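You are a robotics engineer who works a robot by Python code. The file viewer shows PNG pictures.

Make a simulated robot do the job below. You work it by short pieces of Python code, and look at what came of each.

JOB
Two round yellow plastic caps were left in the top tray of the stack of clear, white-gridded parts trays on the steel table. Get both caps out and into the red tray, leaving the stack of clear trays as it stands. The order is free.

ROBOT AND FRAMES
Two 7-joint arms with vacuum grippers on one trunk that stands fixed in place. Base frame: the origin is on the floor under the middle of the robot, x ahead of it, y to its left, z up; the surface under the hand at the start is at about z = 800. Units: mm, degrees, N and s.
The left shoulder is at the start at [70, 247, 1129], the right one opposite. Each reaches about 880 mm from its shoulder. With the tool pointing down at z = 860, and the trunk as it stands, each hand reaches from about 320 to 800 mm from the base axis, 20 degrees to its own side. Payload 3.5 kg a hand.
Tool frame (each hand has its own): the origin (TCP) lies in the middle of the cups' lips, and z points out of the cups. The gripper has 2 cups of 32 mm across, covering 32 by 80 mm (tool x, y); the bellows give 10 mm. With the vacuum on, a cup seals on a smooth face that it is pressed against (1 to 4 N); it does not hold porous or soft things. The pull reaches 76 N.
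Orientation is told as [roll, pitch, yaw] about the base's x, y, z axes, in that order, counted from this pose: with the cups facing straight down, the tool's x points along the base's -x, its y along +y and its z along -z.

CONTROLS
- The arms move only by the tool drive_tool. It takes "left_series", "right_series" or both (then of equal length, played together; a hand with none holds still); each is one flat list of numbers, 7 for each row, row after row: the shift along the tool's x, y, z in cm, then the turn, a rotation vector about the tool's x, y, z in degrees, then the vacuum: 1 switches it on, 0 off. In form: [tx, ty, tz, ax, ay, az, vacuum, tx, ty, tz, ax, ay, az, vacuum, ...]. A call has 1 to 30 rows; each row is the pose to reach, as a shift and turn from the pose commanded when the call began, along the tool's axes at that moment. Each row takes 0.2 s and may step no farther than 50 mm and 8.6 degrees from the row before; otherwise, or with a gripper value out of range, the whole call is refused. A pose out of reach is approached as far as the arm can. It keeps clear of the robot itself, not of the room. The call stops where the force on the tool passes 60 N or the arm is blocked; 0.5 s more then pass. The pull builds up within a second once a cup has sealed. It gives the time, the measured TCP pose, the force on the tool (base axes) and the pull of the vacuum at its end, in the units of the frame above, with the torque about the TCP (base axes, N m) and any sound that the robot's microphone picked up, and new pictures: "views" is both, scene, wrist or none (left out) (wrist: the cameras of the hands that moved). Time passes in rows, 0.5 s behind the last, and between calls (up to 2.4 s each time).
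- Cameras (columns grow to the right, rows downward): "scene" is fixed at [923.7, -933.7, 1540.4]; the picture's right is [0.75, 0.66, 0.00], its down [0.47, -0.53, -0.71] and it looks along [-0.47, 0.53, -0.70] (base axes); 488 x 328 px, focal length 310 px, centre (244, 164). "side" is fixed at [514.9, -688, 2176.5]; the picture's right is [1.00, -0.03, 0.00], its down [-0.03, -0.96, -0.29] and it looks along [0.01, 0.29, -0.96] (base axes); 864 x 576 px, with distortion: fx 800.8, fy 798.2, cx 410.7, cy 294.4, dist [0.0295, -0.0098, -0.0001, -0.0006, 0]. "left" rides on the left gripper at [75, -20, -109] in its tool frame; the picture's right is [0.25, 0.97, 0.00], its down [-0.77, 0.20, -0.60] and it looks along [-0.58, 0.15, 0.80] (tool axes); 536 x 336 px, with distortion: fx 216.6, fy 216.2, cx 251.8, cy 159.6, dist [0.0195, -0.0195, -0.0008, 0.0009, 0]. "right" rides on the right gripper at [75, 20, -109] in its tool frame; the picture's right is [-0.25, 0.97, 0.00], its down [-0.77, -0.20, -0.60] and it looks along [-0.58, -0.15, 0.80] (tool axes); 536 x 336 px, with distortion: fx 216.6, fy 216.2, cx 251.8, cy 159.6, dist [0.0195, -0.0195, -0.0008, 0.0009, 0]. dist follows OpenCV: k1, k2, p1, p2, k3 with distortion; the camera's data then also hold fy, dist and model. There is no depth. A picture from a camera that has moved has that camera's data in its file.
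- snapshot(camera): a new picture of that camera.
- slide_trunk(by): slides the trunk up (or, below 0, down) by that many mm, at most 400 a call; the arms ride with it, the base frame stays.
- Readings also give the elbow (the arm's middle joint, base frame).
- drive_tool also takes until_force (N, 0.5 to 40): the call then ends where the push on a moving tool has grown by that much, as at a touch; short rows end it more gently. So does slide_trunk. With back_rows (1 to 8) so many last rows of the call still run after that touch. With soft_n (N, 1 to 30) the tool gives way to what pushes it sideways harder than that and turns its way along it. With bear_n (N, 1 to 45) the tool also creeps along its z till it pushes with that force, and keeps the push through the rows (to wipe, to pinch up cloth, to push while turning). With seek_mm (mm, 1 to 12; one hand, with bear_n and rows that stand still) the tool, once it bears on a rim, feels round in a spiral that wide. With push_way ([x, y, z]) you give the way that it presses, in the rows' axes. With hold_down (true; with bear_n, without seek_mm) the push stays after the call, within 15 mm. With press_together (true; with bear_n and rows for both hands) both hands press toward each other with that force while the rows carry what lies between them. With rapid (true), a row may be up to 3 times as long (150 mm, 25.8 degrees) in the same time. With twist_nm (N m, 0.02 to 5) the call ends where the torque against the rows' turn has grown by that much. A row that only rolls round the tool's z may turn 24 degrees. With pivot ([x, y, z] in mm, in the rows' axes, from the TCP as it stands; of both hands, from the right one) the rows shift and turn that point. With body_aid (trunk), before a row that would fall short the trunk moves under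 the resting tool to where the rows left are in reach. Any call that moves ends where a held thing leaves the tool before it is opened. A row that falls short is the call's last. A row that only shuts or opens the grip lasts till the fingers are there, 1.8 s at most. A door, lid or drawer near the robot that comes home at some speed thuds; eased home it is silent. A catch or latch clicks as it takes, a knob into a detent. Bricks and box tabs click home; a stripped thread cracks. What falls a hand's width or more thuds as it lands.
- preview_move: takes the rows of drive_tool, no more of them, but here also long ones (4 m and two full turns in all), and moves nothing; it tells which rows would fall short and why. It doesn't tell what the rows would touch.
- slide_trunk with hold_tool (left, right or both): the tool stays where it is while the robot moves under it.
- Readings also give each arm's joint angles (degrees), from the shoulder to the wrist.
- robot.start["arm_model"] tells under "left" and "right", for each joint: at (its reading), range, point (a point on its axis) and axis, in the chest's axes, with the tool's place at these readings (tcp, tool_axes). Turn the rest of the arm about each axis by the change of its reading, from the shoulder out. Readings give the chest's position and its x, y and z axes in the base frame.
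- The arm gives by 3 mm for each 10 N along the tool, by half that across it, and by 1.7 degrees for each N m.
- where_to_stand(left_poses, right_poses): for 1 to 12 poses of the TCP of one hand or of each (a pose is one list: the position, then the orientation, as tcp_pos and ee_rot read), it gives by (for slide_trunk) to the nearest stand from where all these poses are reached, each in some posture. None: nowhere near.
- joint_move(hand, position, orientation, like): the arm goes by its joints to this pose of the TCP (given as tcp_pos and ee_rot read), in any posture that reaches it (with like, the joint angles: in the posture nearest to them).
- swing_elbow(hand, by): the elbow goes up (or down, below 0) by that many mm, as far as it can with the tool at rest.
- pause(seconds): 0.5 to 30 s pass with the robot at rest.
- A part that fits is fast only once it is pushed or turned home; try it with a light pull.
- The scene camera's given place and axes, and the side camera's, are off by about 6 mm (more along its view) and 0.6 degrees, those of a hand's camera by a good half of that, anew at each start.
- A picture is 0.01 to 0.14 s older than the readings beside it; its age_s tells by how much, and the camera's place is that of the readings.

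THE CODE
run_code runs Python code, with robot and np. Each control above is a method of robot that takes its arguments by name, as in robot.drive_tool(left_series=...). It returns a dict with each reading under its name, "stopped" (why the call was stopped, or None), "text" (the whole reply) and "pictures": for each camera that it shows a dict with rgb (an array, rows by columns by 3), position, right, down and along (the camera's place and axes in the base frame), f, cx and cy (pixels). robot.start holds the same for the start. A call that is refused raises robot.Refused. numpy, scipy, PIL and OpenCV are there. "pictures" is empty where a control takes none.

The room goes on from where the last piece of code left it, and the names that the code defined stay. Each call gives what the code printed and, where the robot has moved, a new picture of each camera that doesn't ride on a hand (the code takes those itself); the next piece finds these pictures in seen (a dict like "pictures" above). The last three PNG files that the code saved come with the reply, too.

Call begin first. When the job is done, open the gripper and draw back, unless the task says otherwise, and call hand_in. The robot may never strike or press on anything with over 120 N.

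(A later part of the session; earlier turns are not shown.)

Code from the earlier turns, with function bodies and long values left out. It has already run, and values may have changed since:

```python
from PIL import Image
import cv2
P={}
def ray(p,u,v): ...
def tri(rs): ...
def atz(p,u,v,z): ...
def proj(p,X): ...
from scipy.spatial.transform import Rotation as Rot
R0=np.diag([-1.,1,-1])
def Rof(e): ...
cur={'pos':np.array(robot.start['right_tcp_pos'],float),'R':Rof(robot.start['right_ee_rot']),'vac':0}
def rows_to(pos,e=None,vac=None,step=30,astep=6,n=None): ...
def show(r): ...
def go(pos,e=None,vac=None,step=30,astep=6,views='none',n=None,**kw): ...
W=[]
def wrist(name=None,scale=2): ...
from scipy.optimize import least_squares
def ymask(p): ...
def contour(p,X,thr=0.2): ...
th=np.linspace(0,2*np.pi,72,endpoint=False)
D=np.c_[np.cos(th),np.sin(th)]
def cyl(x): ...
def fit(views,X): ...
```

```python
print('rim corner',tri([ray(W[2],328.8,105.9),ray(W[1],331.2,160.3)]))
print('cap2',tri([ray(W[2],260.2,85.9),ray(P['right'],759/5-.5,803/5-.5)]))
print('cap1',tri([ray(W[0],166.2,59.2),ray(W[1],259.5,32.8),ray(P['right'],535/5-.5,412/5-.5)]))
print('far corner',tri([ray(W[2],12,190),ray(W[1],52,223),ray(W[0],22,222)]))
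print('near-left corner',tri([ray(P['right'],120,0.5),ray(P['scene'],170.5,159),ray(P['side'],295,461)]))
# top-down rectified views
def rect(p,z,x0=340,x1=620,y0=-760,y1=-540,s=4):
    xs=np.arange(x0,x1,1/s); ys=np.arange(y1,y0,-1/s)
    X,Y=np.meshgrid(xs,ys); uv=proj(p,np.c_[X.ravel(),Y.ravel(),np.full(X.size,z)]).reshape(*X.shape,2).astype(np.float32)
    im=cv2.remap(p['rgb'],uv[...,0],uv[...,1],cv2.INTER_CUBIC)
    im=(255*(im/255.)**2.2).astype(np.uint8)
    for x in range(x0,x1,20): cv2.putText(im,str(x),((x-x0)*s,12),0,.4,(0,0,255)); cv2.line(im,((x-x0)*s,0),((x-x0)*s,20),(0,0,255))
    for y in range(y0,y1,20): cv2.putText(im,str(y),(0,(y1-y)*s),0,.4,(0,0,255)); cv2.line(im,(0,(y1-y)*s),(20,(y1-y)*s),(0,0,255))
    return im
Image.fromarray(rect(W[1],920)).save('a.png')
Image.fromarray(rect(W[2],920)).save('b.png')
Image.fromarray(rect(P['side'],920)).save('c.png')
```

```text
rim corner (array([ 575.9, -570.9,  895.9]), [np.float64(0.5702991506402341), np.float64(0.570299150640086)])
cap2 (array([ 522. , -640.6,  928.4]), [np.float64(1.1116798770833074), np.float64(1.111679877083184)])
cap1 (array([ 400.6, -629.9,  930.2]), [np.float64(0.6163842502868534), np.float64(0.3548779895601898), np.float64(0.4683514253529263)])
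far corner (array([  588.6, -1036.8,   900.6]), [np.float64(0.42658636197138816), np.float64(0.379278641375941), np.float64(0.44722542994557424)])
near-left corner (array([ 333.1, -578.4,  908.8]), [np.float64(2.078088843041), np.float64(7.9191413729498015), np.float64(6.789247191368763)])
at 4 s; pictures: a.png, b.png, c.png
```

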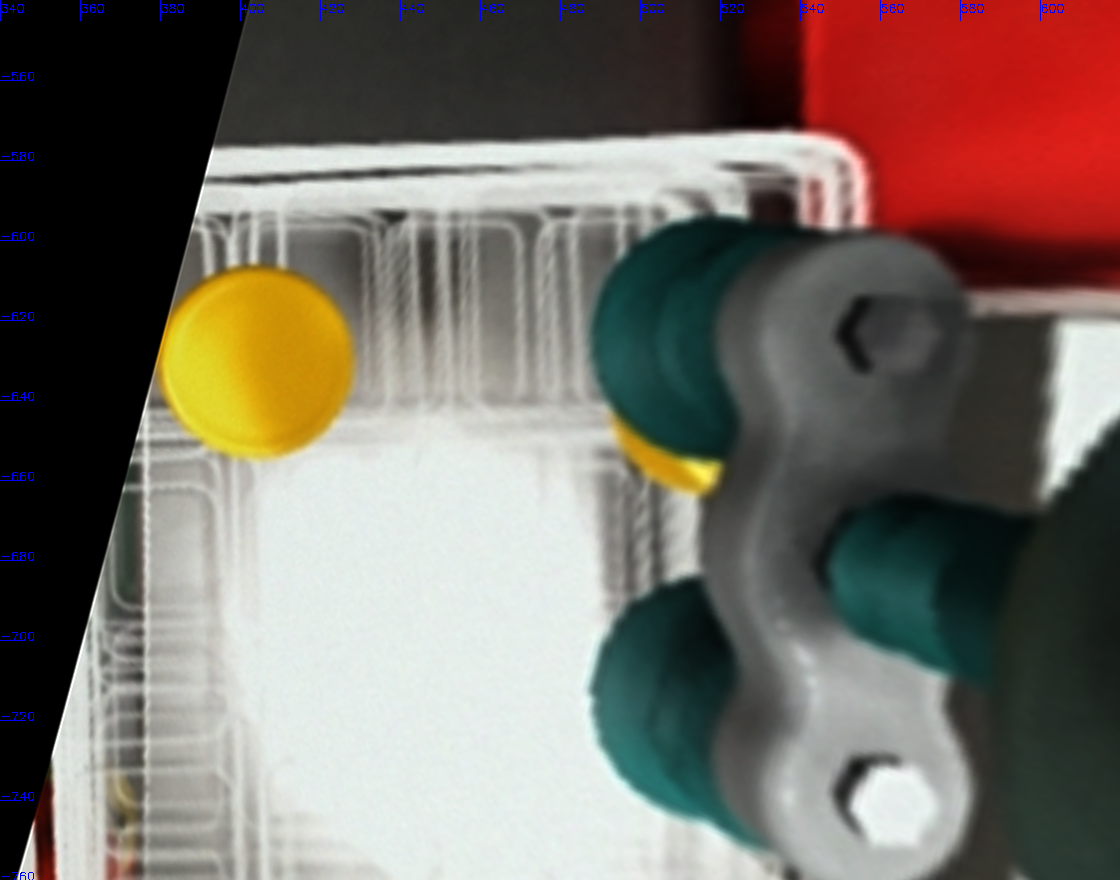

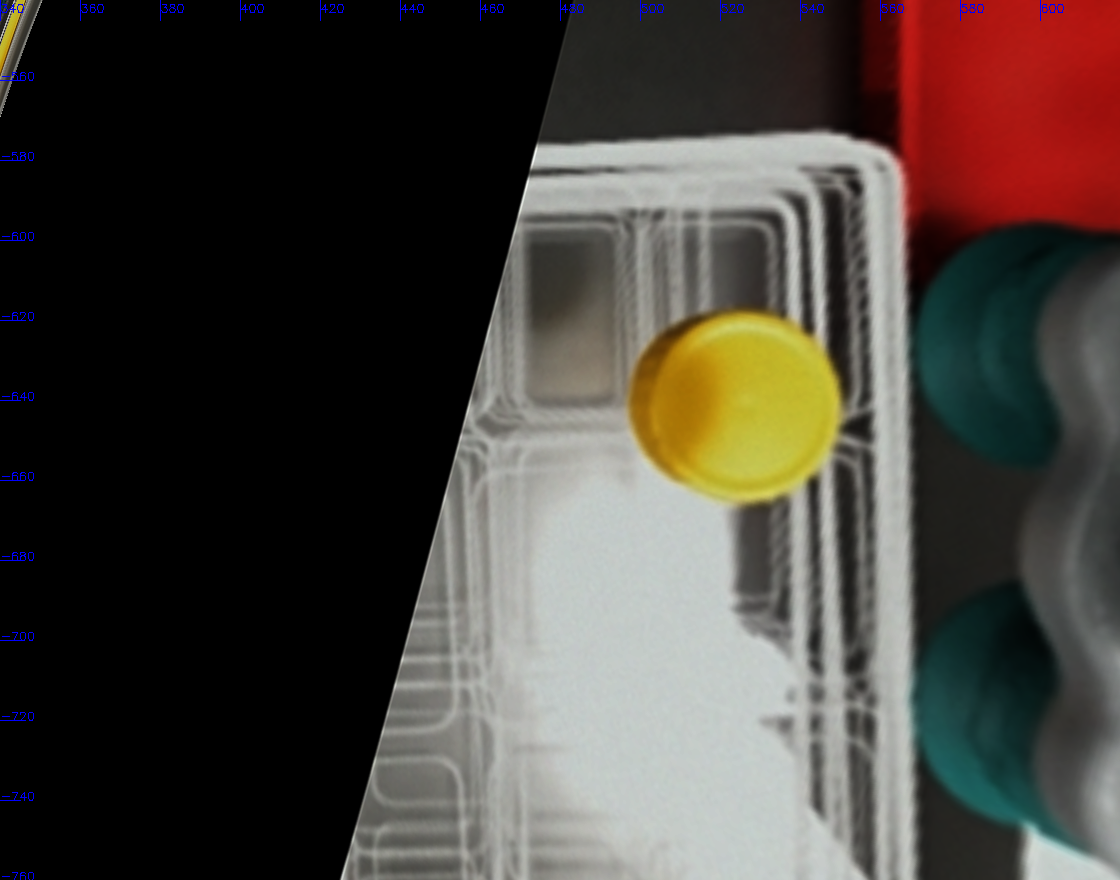

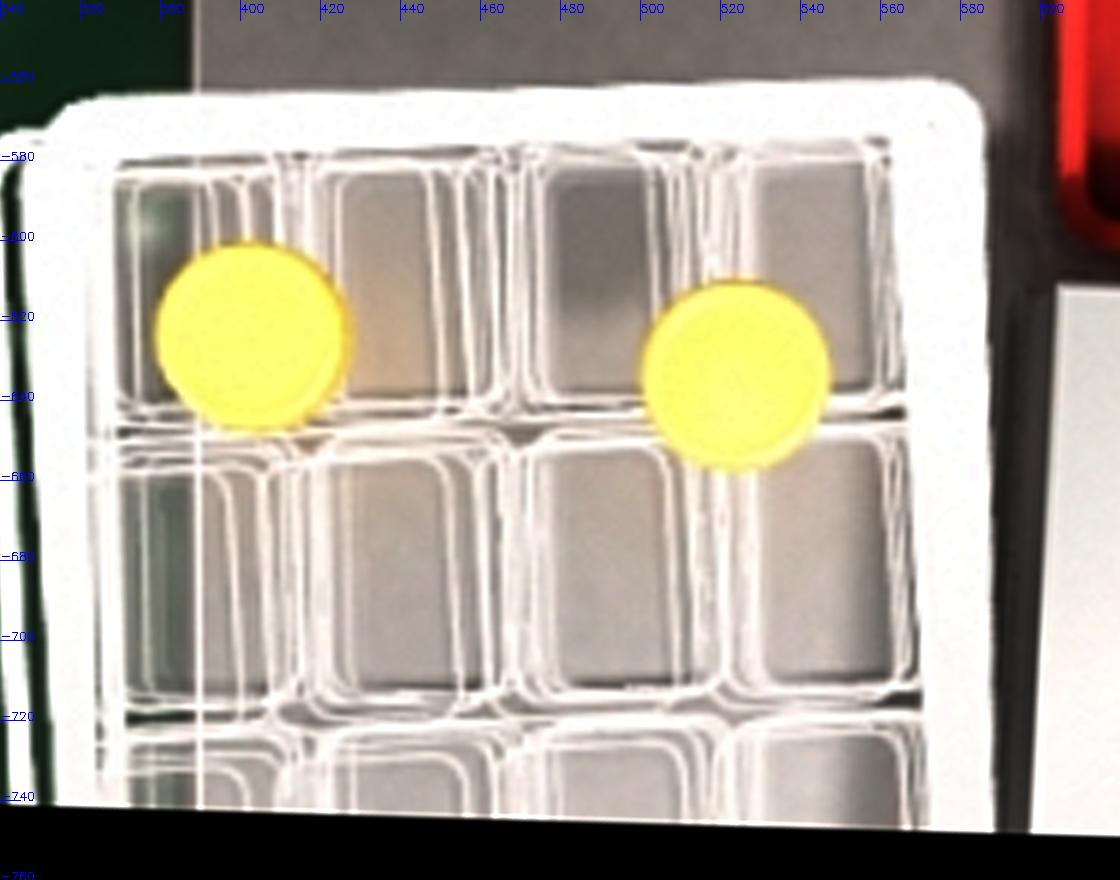

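```python
cap2=np.array([522,-640.6,929.]);cap1=np.array([400.6,-630,930.])
go([522,-664.6,975],[0,0,0],step=20); wrist()
r=go([522,-664.6,955],[0,0,0],step=10)
r=robot.pause(seconds=0.6);show(r)
p=wrist()
def overlay(p,tcp,caps,name,box=(170,60,340,200),s=7):
    x0,y0,x1,y1=box
    im=np.array(Image.fromarray(p['rgb'][y0:y1,x0:x1]).resize(((x1-x0)*s,(y1-y0)*s),Image.BICUBIC))
    def circ(c,r,col):
        uv=proj(p,np.c_[c[0]+r*np.cos(th),c[1]+r*np.sin(th),np.full(72,c[2])])
        for u,v in uv: cv2.circle(im,(int((u+.5-x0)*s),int((v+.5-y0)*s)),1,col,-1)
    for dy in (-24,24): circ(np.array(tcp)+[0,dy,0],16,(255,0,0))
    for c in caps: circ(c,23.5,(0,0,255)); circ(c,.5,(0,0,255))
    Image.fromarray(im).save(name)
overlay(p,r['right_tcp_pos'],[cap2],'a.png')
overlay(W[-2],[522,-664.6,975],[cap2],'b.png')
q=robot.snapshot(camera='scene')['pictures']['scene']
Image.fromarray(q['rgb'][140:260,120:280]).resize((1280,960),Image.BICUBIC).save('s.png')
```

```text
{'clock': 5.1, 'stopped': None, 'right_tcp_pos': [521.2, -665.3, 975.7], 'right_ee_rot': [0.1, 0.0, -0.1], 'right_contact_force': [-0.1, 0.0, 0.2], 'right_moment': [0.0, -0.01, 0.02], 'right_pull': 0.1, 'right_joint angles': [133.6, 38.9, -12.7, 61.9, 30.1, -58.4, -64.3], 'right_elbow': [287.4, -476.9, 1297.2]}
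{'clock': 6.0, 'stopped': None, 'right_tcp_pos': [521.0, -666.0, 954.9], 'right_ee_rot': [0.1, 0.0, -0.1], 'right_contact_force': [0.3, -0.3, 0.4], 'right_moment': [0.03, 0.0, -0.02], 'right_pull': 0.1, 'right_joint angles': [132.0, 39.9, -11.6, 62.6, 29.2, -56.2, -63.6], 'right_elbow': [290.3, -480.5, 1287.4]}
{'clock': 6.6, 'stopped': None, 'right_tcp_pos': [521.0, -666.0, 955.2], 'right_ee_rot': [0.1, 0.0, -0.1], 'right_contact_force': [-0.2, 0.2, -0.8], 'right_moment': [0.03, 0.0, 0.0], 'right_pull': 0.0, 'right_joint angles': [132.1, 39.9, -11.6, 62.6, 29.2, -56.2, -63.6], 'right_elbow': [290.3, -480.5, 1287.4]}
at 7 s; pictures: scene, side, a.png, b.png, s.png
```

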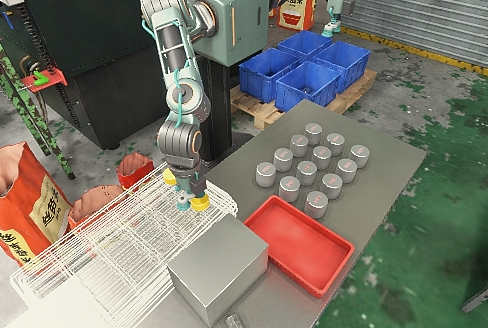

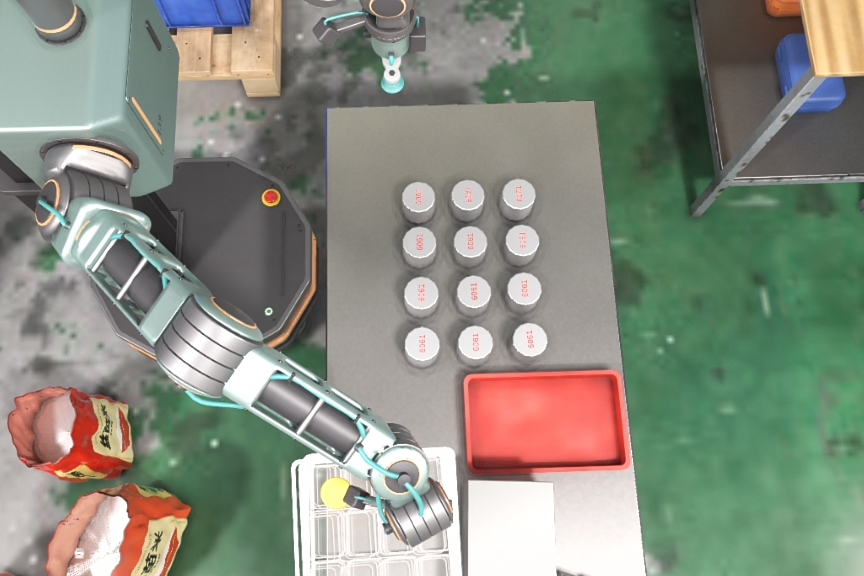

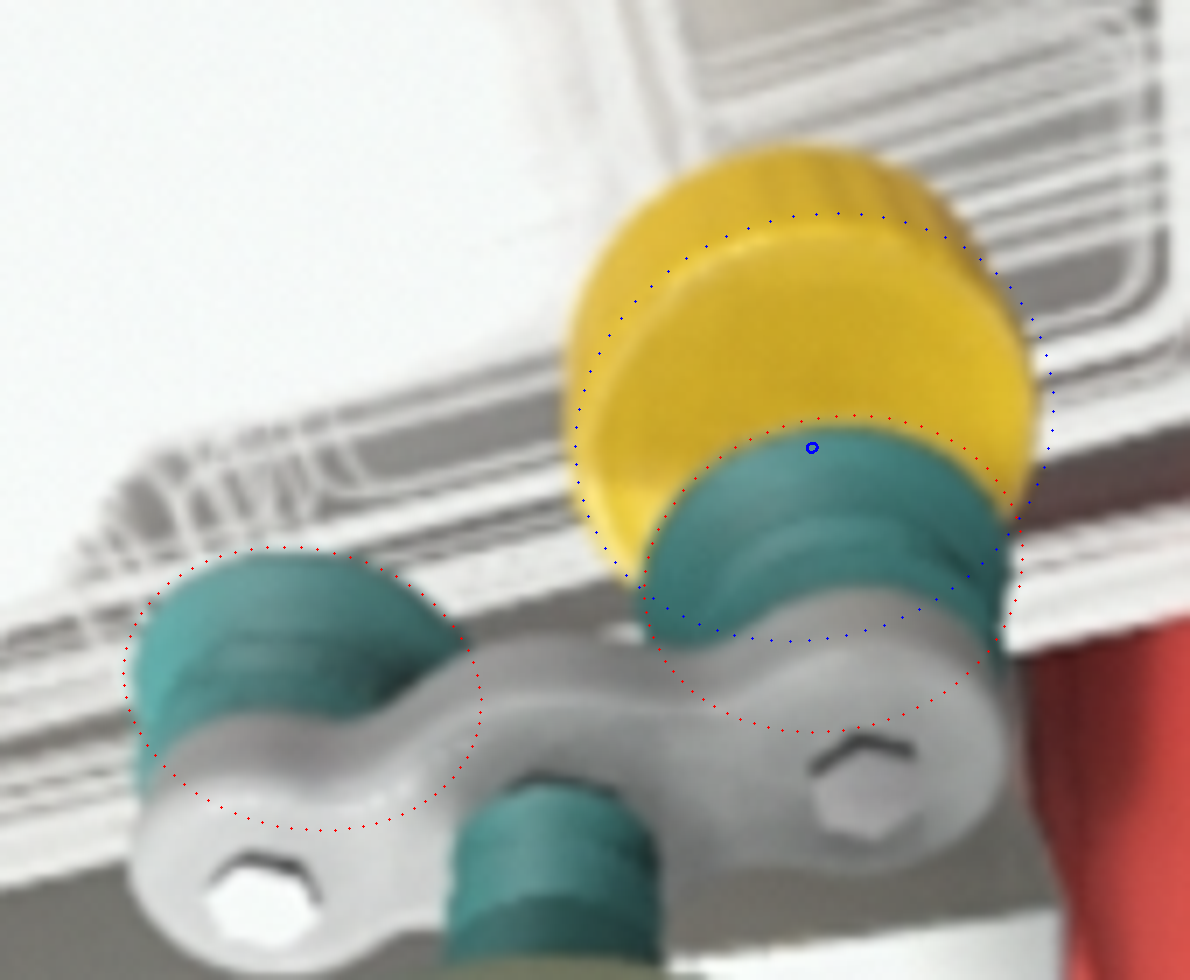

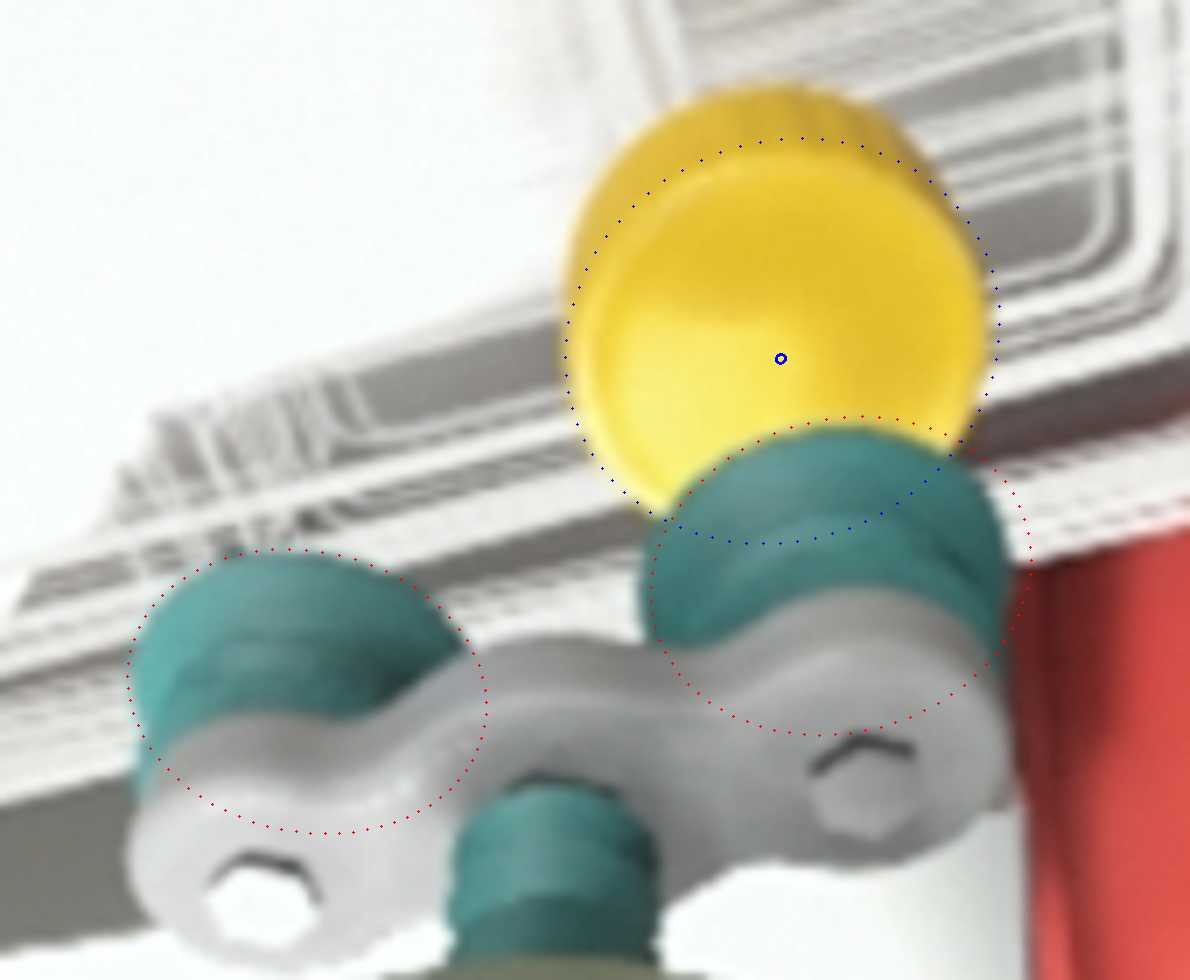

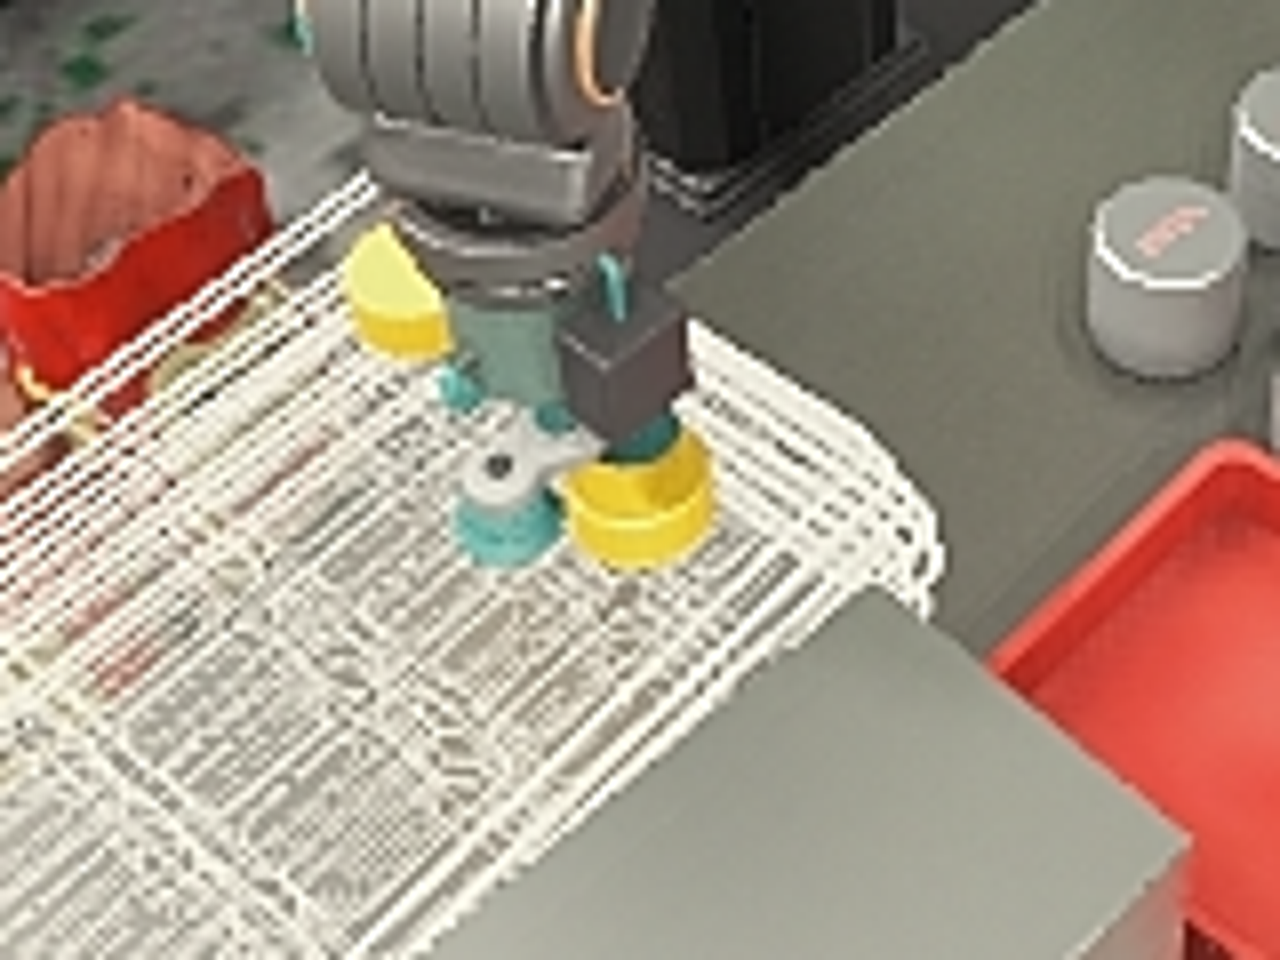

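```python
go([523,-664,938],[0,0,0],step=9)
r=go([523,-664,924],[0,0,0],step=1.5,until_force=3)
r=robot.pause(seconds=0.6);show(r)
p=wrist(); overlay(p,r['right_tcp_pos'],[cap2],'a.png',box=(170,80,340,220))
```

```text
{'clock': 7.3, 'stopped': None, 'right_tcp_pos': [522.7, -664.9, 938.6], 'right_ee_rot': [0.0, 0.0, -0.1], 'right_contact_force': [-0.9, -0.4, 0.0], 'right_moment': [-0.04, 0.0, 0.01], 'right_pull': 0.1, 'right_joint angles': [130.2, 40.7, -10.6, 62.5, 28.3, -54.8, -62.9], 'right_elbow': [293.5, -484.3, 1276.8]}
clock: 10.0
left_tcp_pos: [503.3, -49.7, 1163.6]
left_ee_rot: [0.0, 0.0, 0.1]
left_contact_force: [0.0, -0.5, -0.3]
left_moment: [-0.05, 0.02, 0.0]
left_pull: 0.1
left_joint angles: [149.0, -12.4, 48.1, 74.5, 47.3, -69.3, 2.1]
left_elbow: [264.9, 147.0, 1411.6]
right_tcp_pos: [523.2, -664.4, 928.0]
right_ee_rot: [0.1, 0.0, -0.1]
right_contact_force: [-0.1, -0.8, 2.1]
right_moment: [0.0, 0.0, 0.0]
right_pull: 0.1
right_joint angles: [129.1, 41.2, -9.8, 62.6, 27.7, -53.8, -62.4]
right_elbow: [295.4, -485.0, 1272.7]
right joints allow a turn about the tool's z of: [280.0, -190.0]
trunk travel left (down, up): [-625.0, 215.0]
chest position: [-0.1, -0.1, 1129.1]
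chest axes: [[1.0, 0.0, 0.0], [0.0, 1.0, 0.0], [0.0, 0.0, 1.0]]
stopped in row 10 (right hand): the force on the tool changed by as much as was asked; the commanded pose now lies on the row's line, as far along as the tool got
{'clock': 10.6, 'stopped': None, 'right_tcp_pos': [523.2, -664.3, 928.2], 'right_ee_rot': [0.1, 0.0, -0.1], 'right_contact_force': [-1.0, 0.7, 2.8], 'right_moment': [0.03, 0.01, 0.0], 'right_pull': 0.0, 'right_joint angles': [129.1, 41.1, -9.9, 62.6, 27.7, -53.8, -62.4], 'right_elbow': [295.4, -485.0, 1272.7]}
at 11 s; pictures: scene, side, a.png
```

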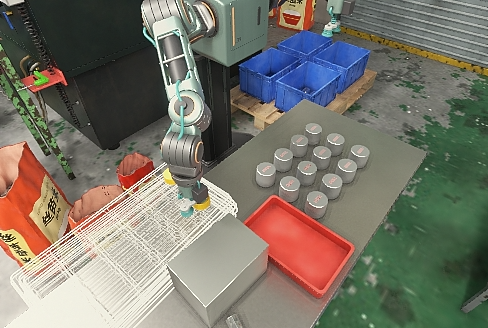

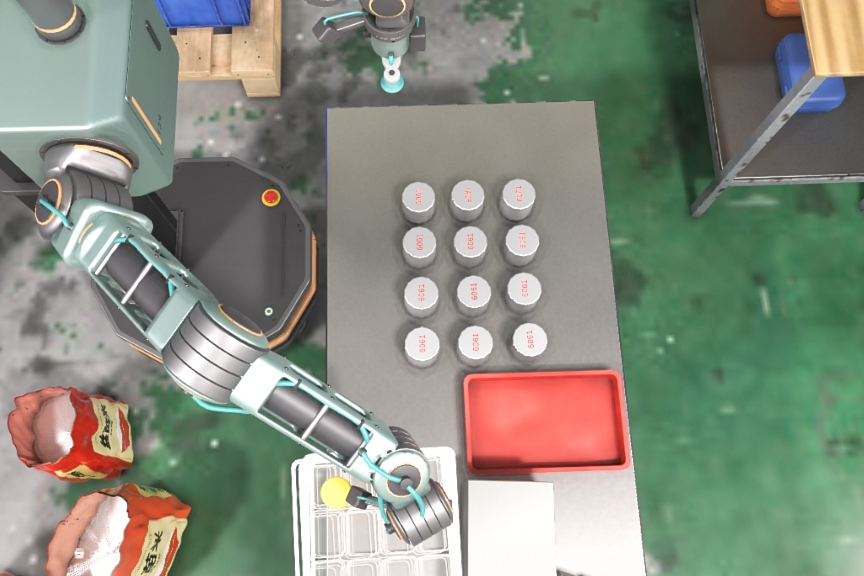

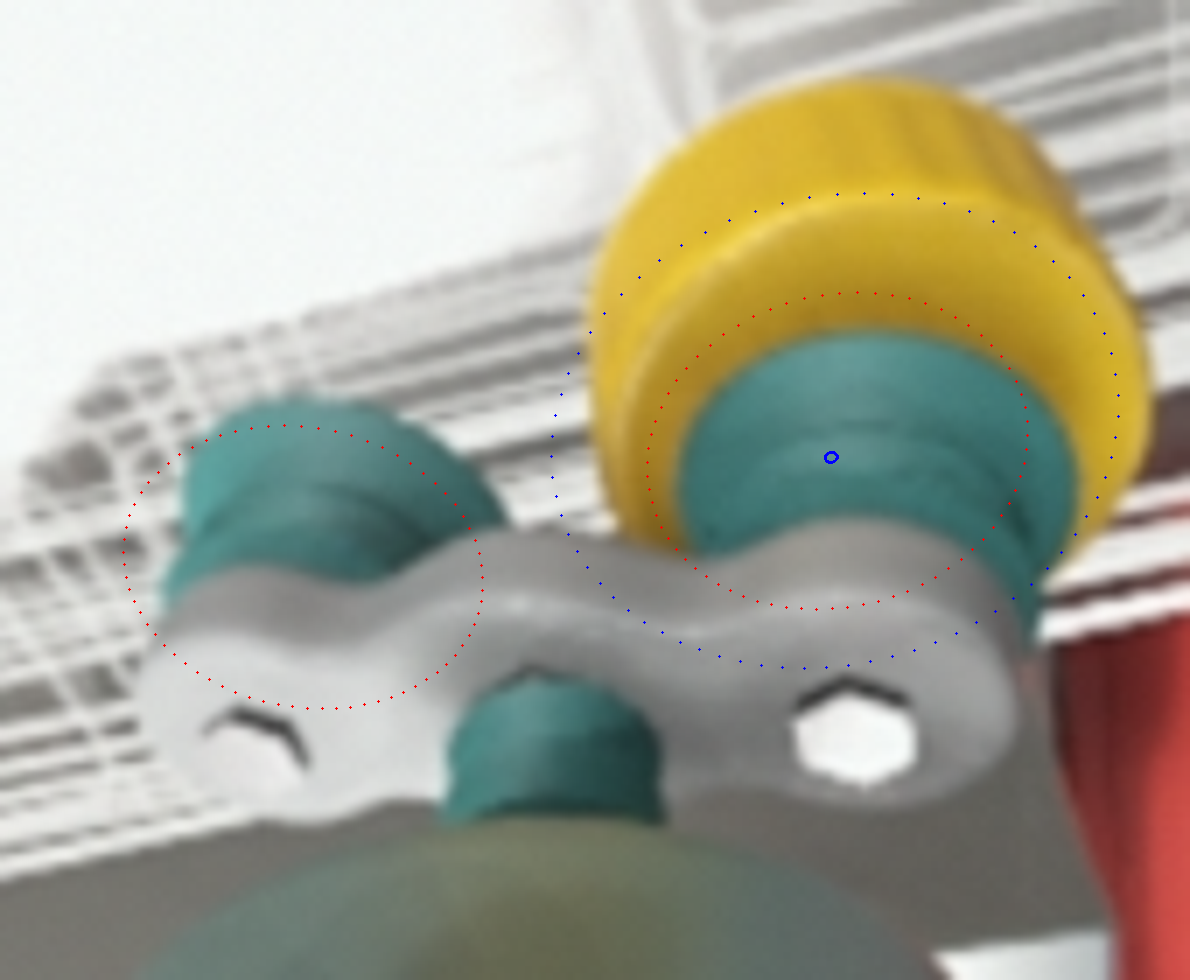

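```python
q=robot.snapshot(camera='scene')['pictures']['scene']
Image.fromarray(q['rgb'][165:235,150:245]).resize((1330,980),Image.BICUBIC).save('s.png')
Image.fromarray(P['scene']['rgb'][165:235,150:245]).resize((1330,980),Image.BICUBIC).save('s0.png')
wrist('a.png');
```

```text
at 11 s; pictures: s.png, s0.png, a.png
```

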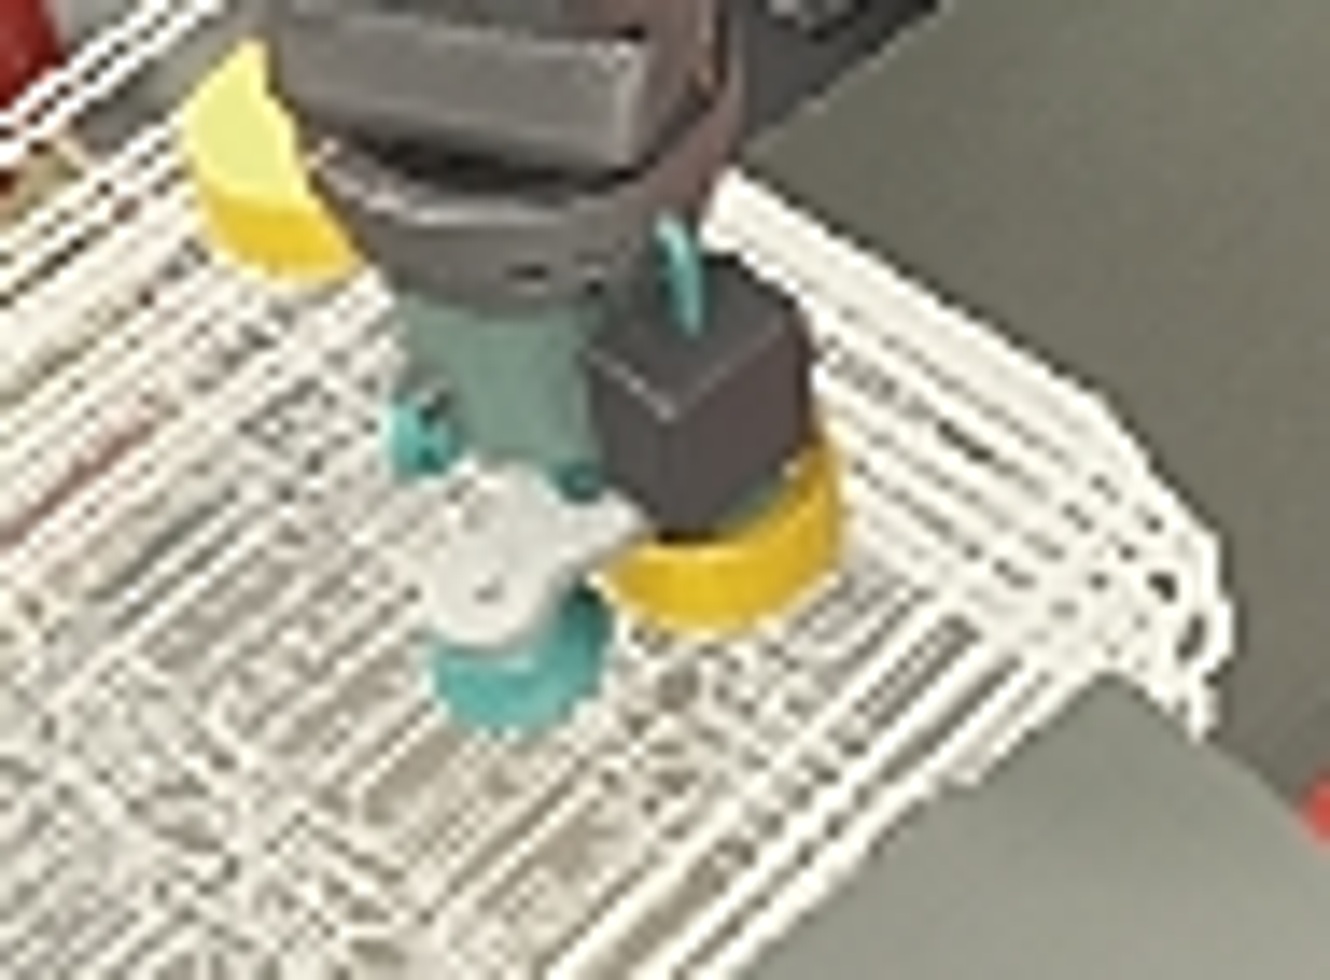

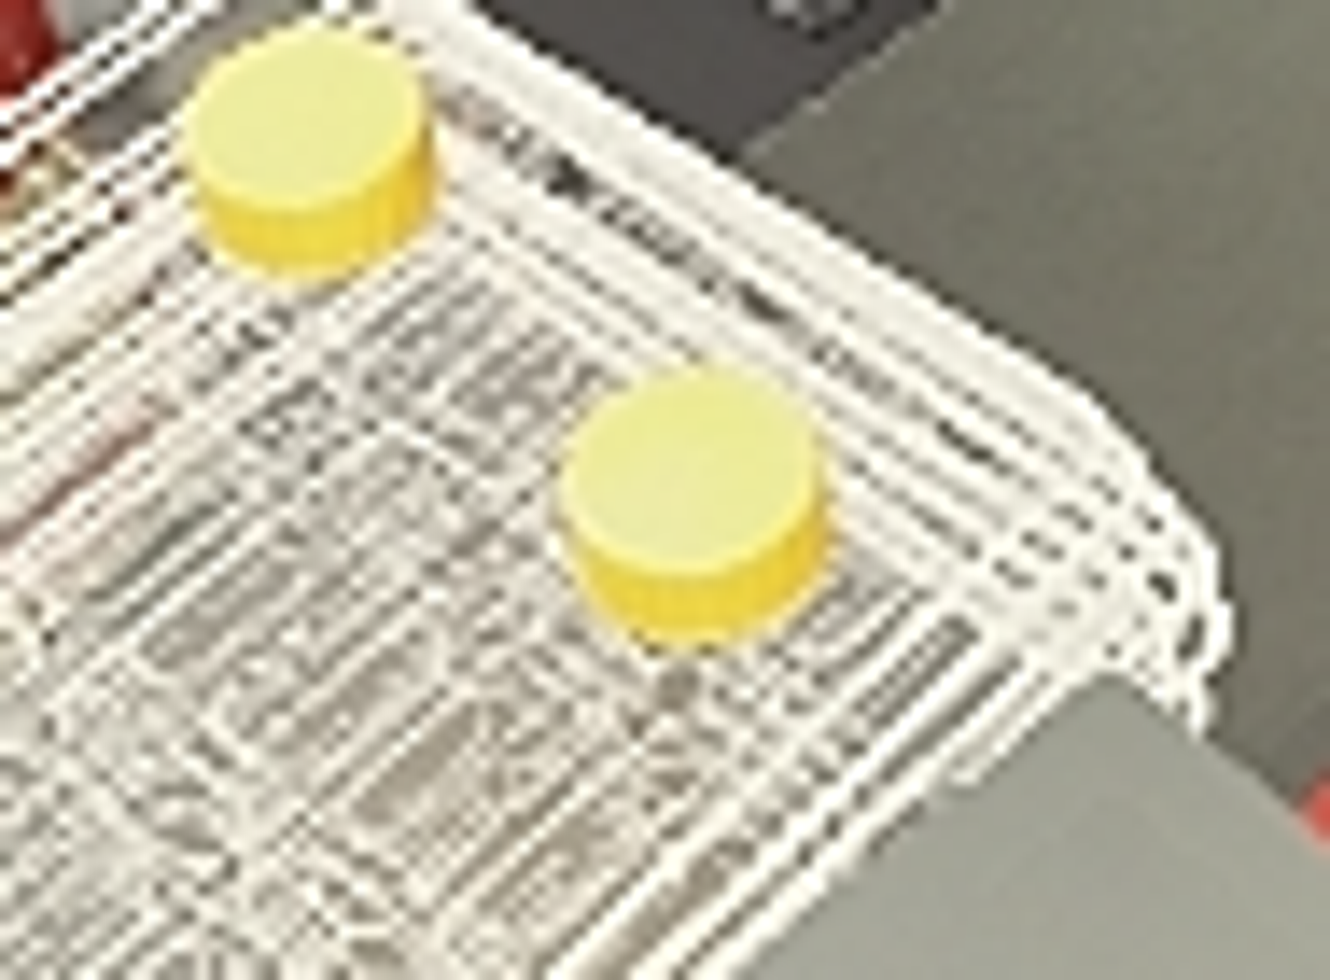

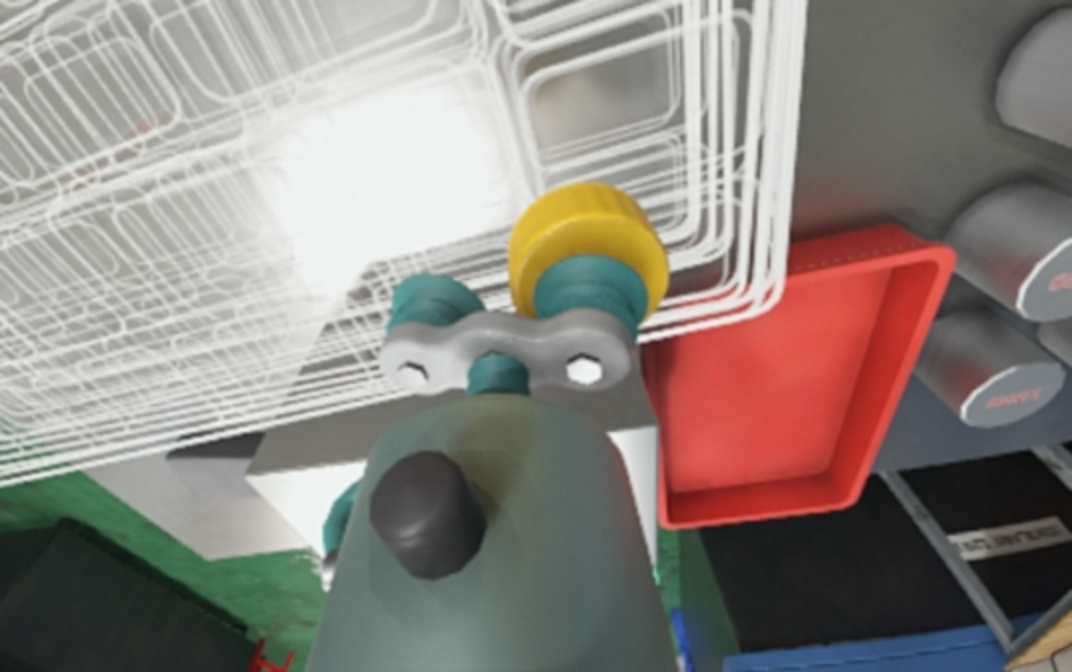

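```python
r=robot.drive_tool(right_series=[0,0,0,0,0,0,1]*5,views='none');cur['vac']=1;show(r)
p=wrist('a.png')
```

```text
{'clock': 11.9, 'stopped': None, 'right_tcp_pos': [522.2, -663.8, 928.4], 'right_ee_rot': [0.1, 0.0, -0.1], 'right_contact_force': [1.1, -0.3, 1.3], 'right_moment': [0.0, -0.02, -0.02], 'right_pull': 0.1, 'right_joint angles': [129.1, 41.1, -9.9, 62.6, 27.7, -53.8, -62.5], 'right_elbow': [295.4, -485.0, 1272.7]}
at 12 s; pictures: scene, side, a.png
```

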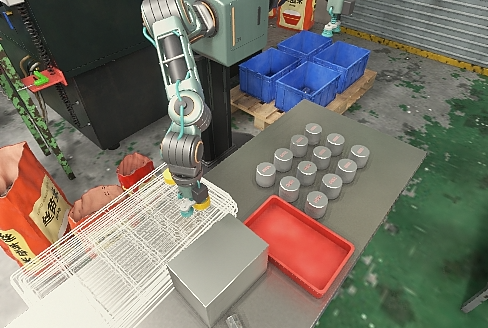

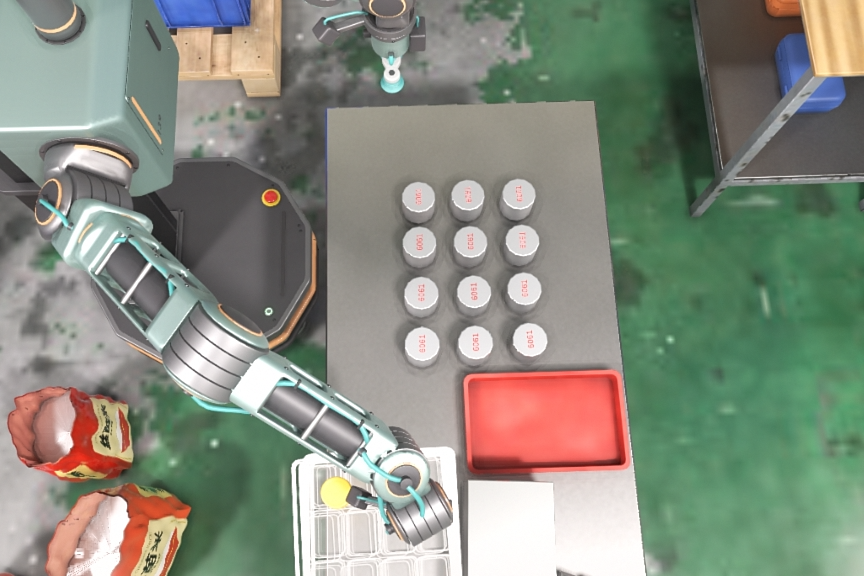

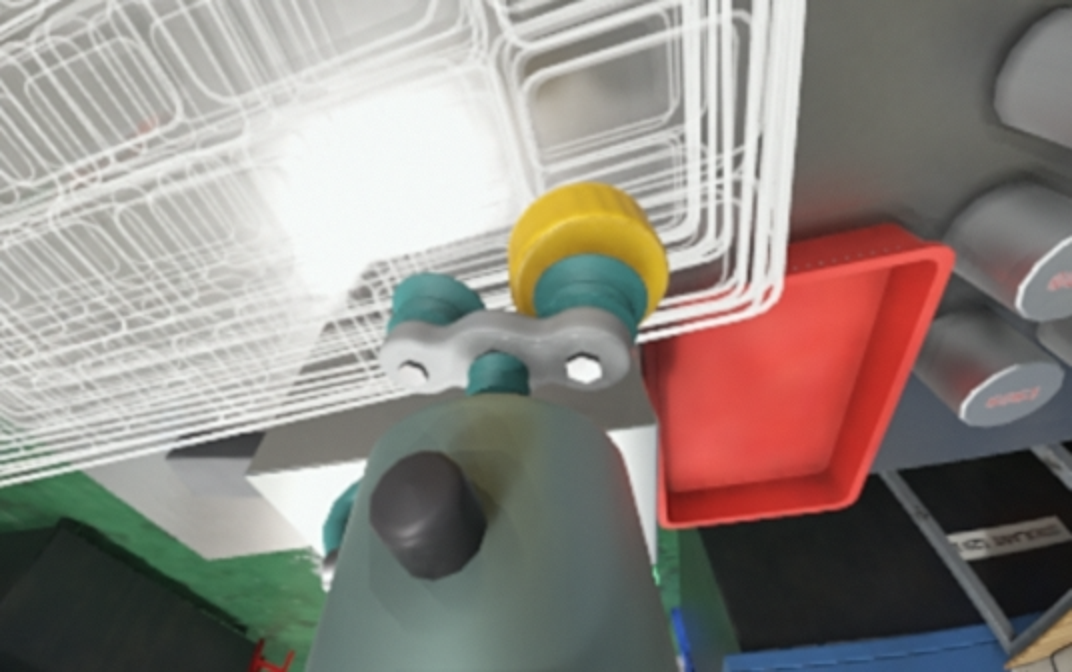

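```python
def toolpt(p,tcp,u,v):
    o,d=ray(p,u,v); X=o+d*(tcp[0]-o[0])/d[0]; return X-np.array(tcp)
pa=W[4]; ta=[521.0, -666.0, 955.2]
pb=W[5]; tb=[523.2, -664.3, 928.2]
for nm,p,t,pts,o in [('free',pa,ta,[(263,905),(866,790)],(170,60)),('touch',pb,tb,[(255,757),(857,735)],(170,80))]:
    Q=[toolpt(p,t,o[0]+u/7-.5,o[1]+v/7-.5) for u,v in pts]
    d=Q[1]-Q[0]
    print(nm,Q,np.linalg.norm(d),np.degrees(np.arctan2(d[2],d[1])))
r=robot.pause(seconds=1);print(r['text'])
```

```text
free [array([  0. , -23.3,  26.4]), array([ 0. , 22.9, 26.5])] 46.20511718139324 0.1340851823508076
touch [array([  0. , -24.7,  22.7]), array([ 0. , 20.9, 32.5])] 46.703102040566456 12.129538298985539
clock: 12.9
left_tcp_pos: [503.3, -49.8, 1163.6]
left_ee_rot: [0.0, 0.0, 0.0]
left_contact_force: [-0.1, 0.0, -1.3]
left_mean force: [0.12, 0.02, 0.36]
left_moment: [-0.01, -0.05, 0.0]
left_pull: 0.0
left_joint angles: [149.0, -12.4, 48.1, 74.5, 47.3, -69.3, 2.1]
left_elbow: [264.9, 147.0, 1411.6]
right_tcp_pos: [522.2, -663.8, 928.4]
right_ee_rot: [0.1, 0.0, -0.1]
right_contact_force: [0.9, 1.2, 1.9]
right_mean force: [0.2, -0.09, 1.78]
right_moment: [0.03, 0.01, 0.02]
right_pull: 0.0
right_joint angles: [129.1, 41.1, -9.9, 62.6, 27.7, -53.8, -62.5]
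right_elbow: [295.4, -485.0, 1272.7]
trunk travel left (down, up): [-625.0, 215.0]
chest position: [-0.1, -0.1, 1129.1]
chest axes: [[1.0, 0.0, 0.0], [0.0, 1.0, 0.0], [0.0, 0.0, 1.0]]
at 13 s; pictures: scene, side
```

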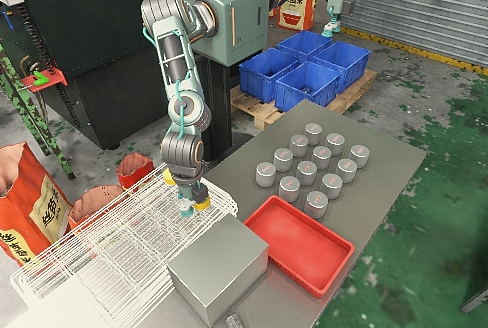

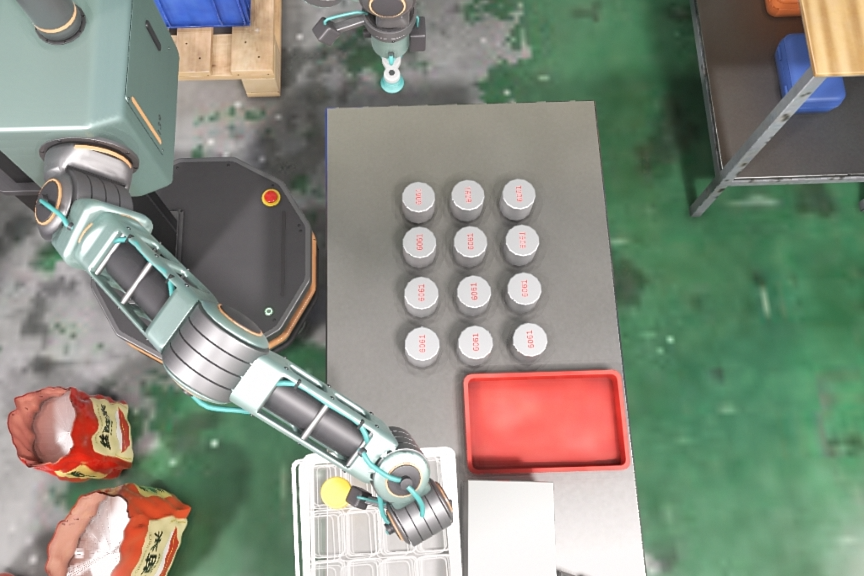

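```python
def sync(r):
    cur['pos']=np.array(r['right_tcp_pos'],float);cur['R']=Rof(r['right_ee_rot'])
rows=[]
for a in [2,4,6,8,10,11,12,12,12]: rows+=[0,0,0,a,0,0,1]
r=robot.drive_tool(right_series=rows,pivot=[0,11.7,-3.4],until_force=6,views='none');show(r);sync(r)
r=robot.pause(seconds=0.8);show(r);print(r['right_mean force'])
p=wrist('a.png')
```

```text
{'clock': 14.9, 'stopped': None, 'right_tcp_pos': [523.1, -663.1, 930.6], 'right_ee_rot': [-10.1, 0.0, 0.3], 'right_contact_force': [0.2, -0.4, 1.5], 'right_moment': [1.05, -0.07, -0.01], 'right_pull': 37.6, 'right_joint angles': [131.7, 37.4, -11.8, 70.3, 30.3, -42.0, -60.5], 'right_elbow': [300.0, -468.3, 1292.9]}
{'clock': 15.7, 'stopped': None, 'right_tcp_pos': [523.0, -663.0, 930.7], 'right_ee_rot': [-10.0, 0.0, 0.3], 'right_contact_force': [0.1, -0.9, 0.5], 'right_moment': [1.05, -0.07, 0.02], 'right_pull': 37.4, 'right_joint angles': [131.7, 37.4, -11.7, 70.3, 30.3, -42.1, -60.5], 'right_elbow': [300.0, -468.3, 1292.9]}
[-0.12, -0.29, 1.07]
at 16 s; pictures: scene, side, a.png
```

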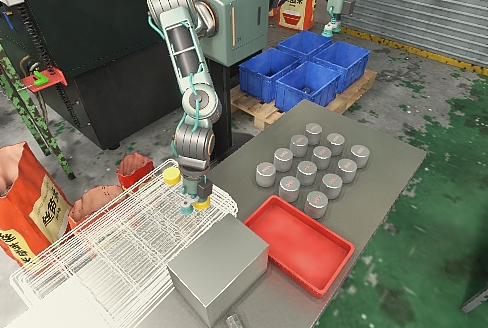

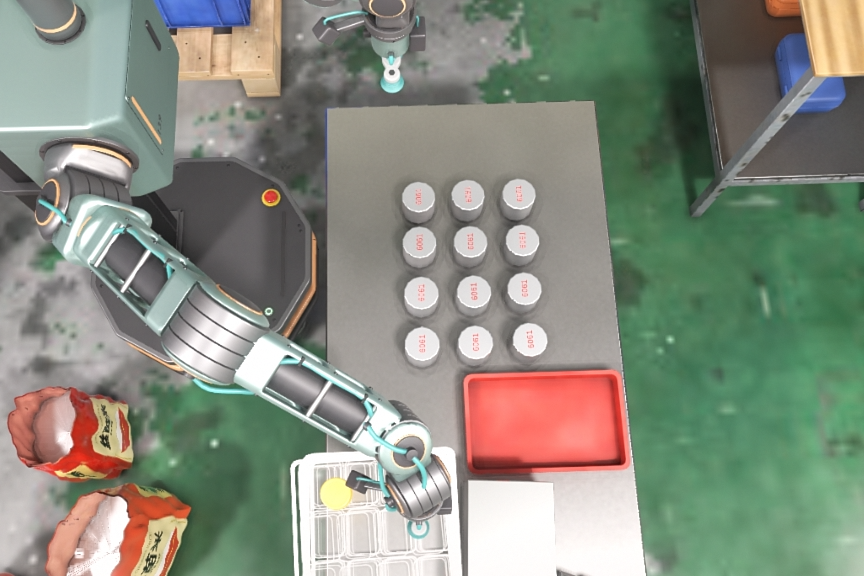

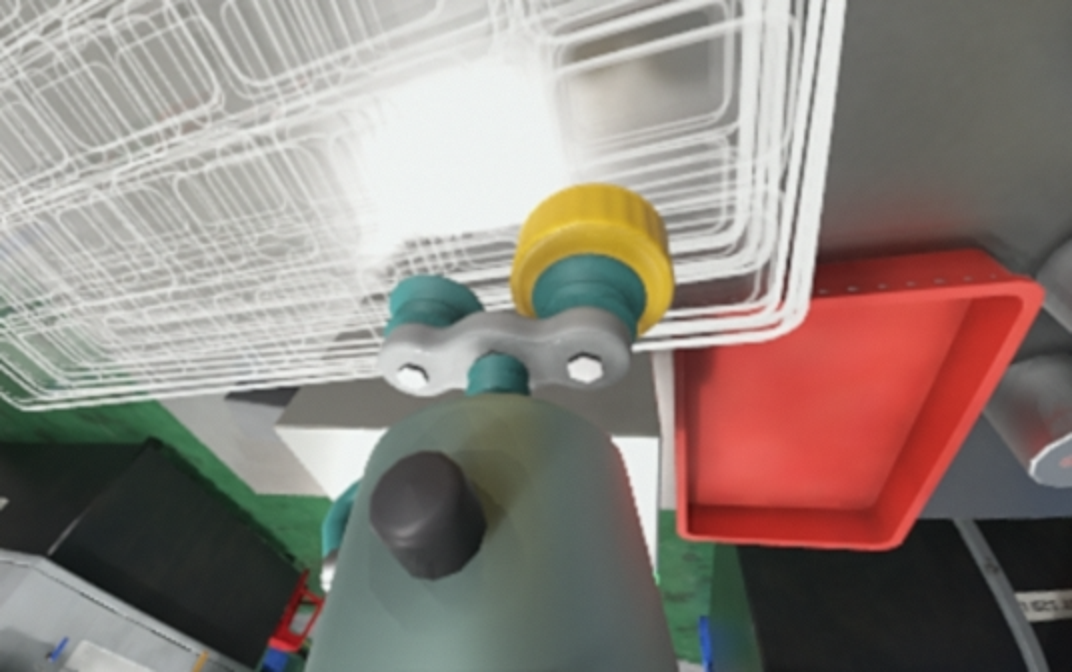

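```python
p0=cur['pos'].copy()
r=go(p0+[0,0,15],step=3)
r=robot.pause(seconds=0.6);show(r);print(r['right_mean force'])
wrist('a.png')
if r['right_pull']>20 and r['right_mean force'][2]>-1.5:
    r=go(p0+[0,0,65],step=10); wrist('b.png')
```

```text
{'clock': 17.5, 'stopped': None, 'right_tcp_pos': [523.3, -663.7, 944.8], 'right_ee_rot': [-11.7, -0.1, 0.2], 'right_contact_force': [0.5, 0.0, -0.1], 'right_moment': [1.02, -0.03, 0.03], 'right_pull': 37.8, 'right_joint angles': [133.4, 36.1, -12.7, 71.5, 31.3, -41.5, -60.3], 'right_elbow': [298.2, -462.6, 1302.4]}
{'clock': 18.1, 'stopped': None, 'right_tcp_pos': [523.4, -664.1, 944.7], 'right_ee_rot': [-12.0, 0.1, 0.4], 'right_contact_force': [0.4, -0.1, 0.2], 'right_moment': [1.0, -0.03, 0.02], 'right_pull': 38.3, 'right_joint angles': [133.4, 35.9, -12.8, 71.5, 31.4, -41.3, -60.3], 'right_elbow': [296.4, -464.7, 1303.9]}
[0.05, 0.38, -0.26]
{'clock': 19.6, 'stopped': None, 'right_tcp_pos': [522.1, -661.4, 995.7], 'right_ee_rot': [-12.0, 0.1, 0.4], 'right_contact_force': [-0.1, -0.6, 0.2], 'right_moment': [1.01, -0.03, 0.03], 'right_pull': 37.4, 'right_joint angles': [138.0, 33.2, -15.5, 71.0, 33.0, -46.2, -62.0], 'right_elbow': [289.2, -448.0, 1328.3]}
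at 20 s; pictures: scene, side, a.png, b.png
```

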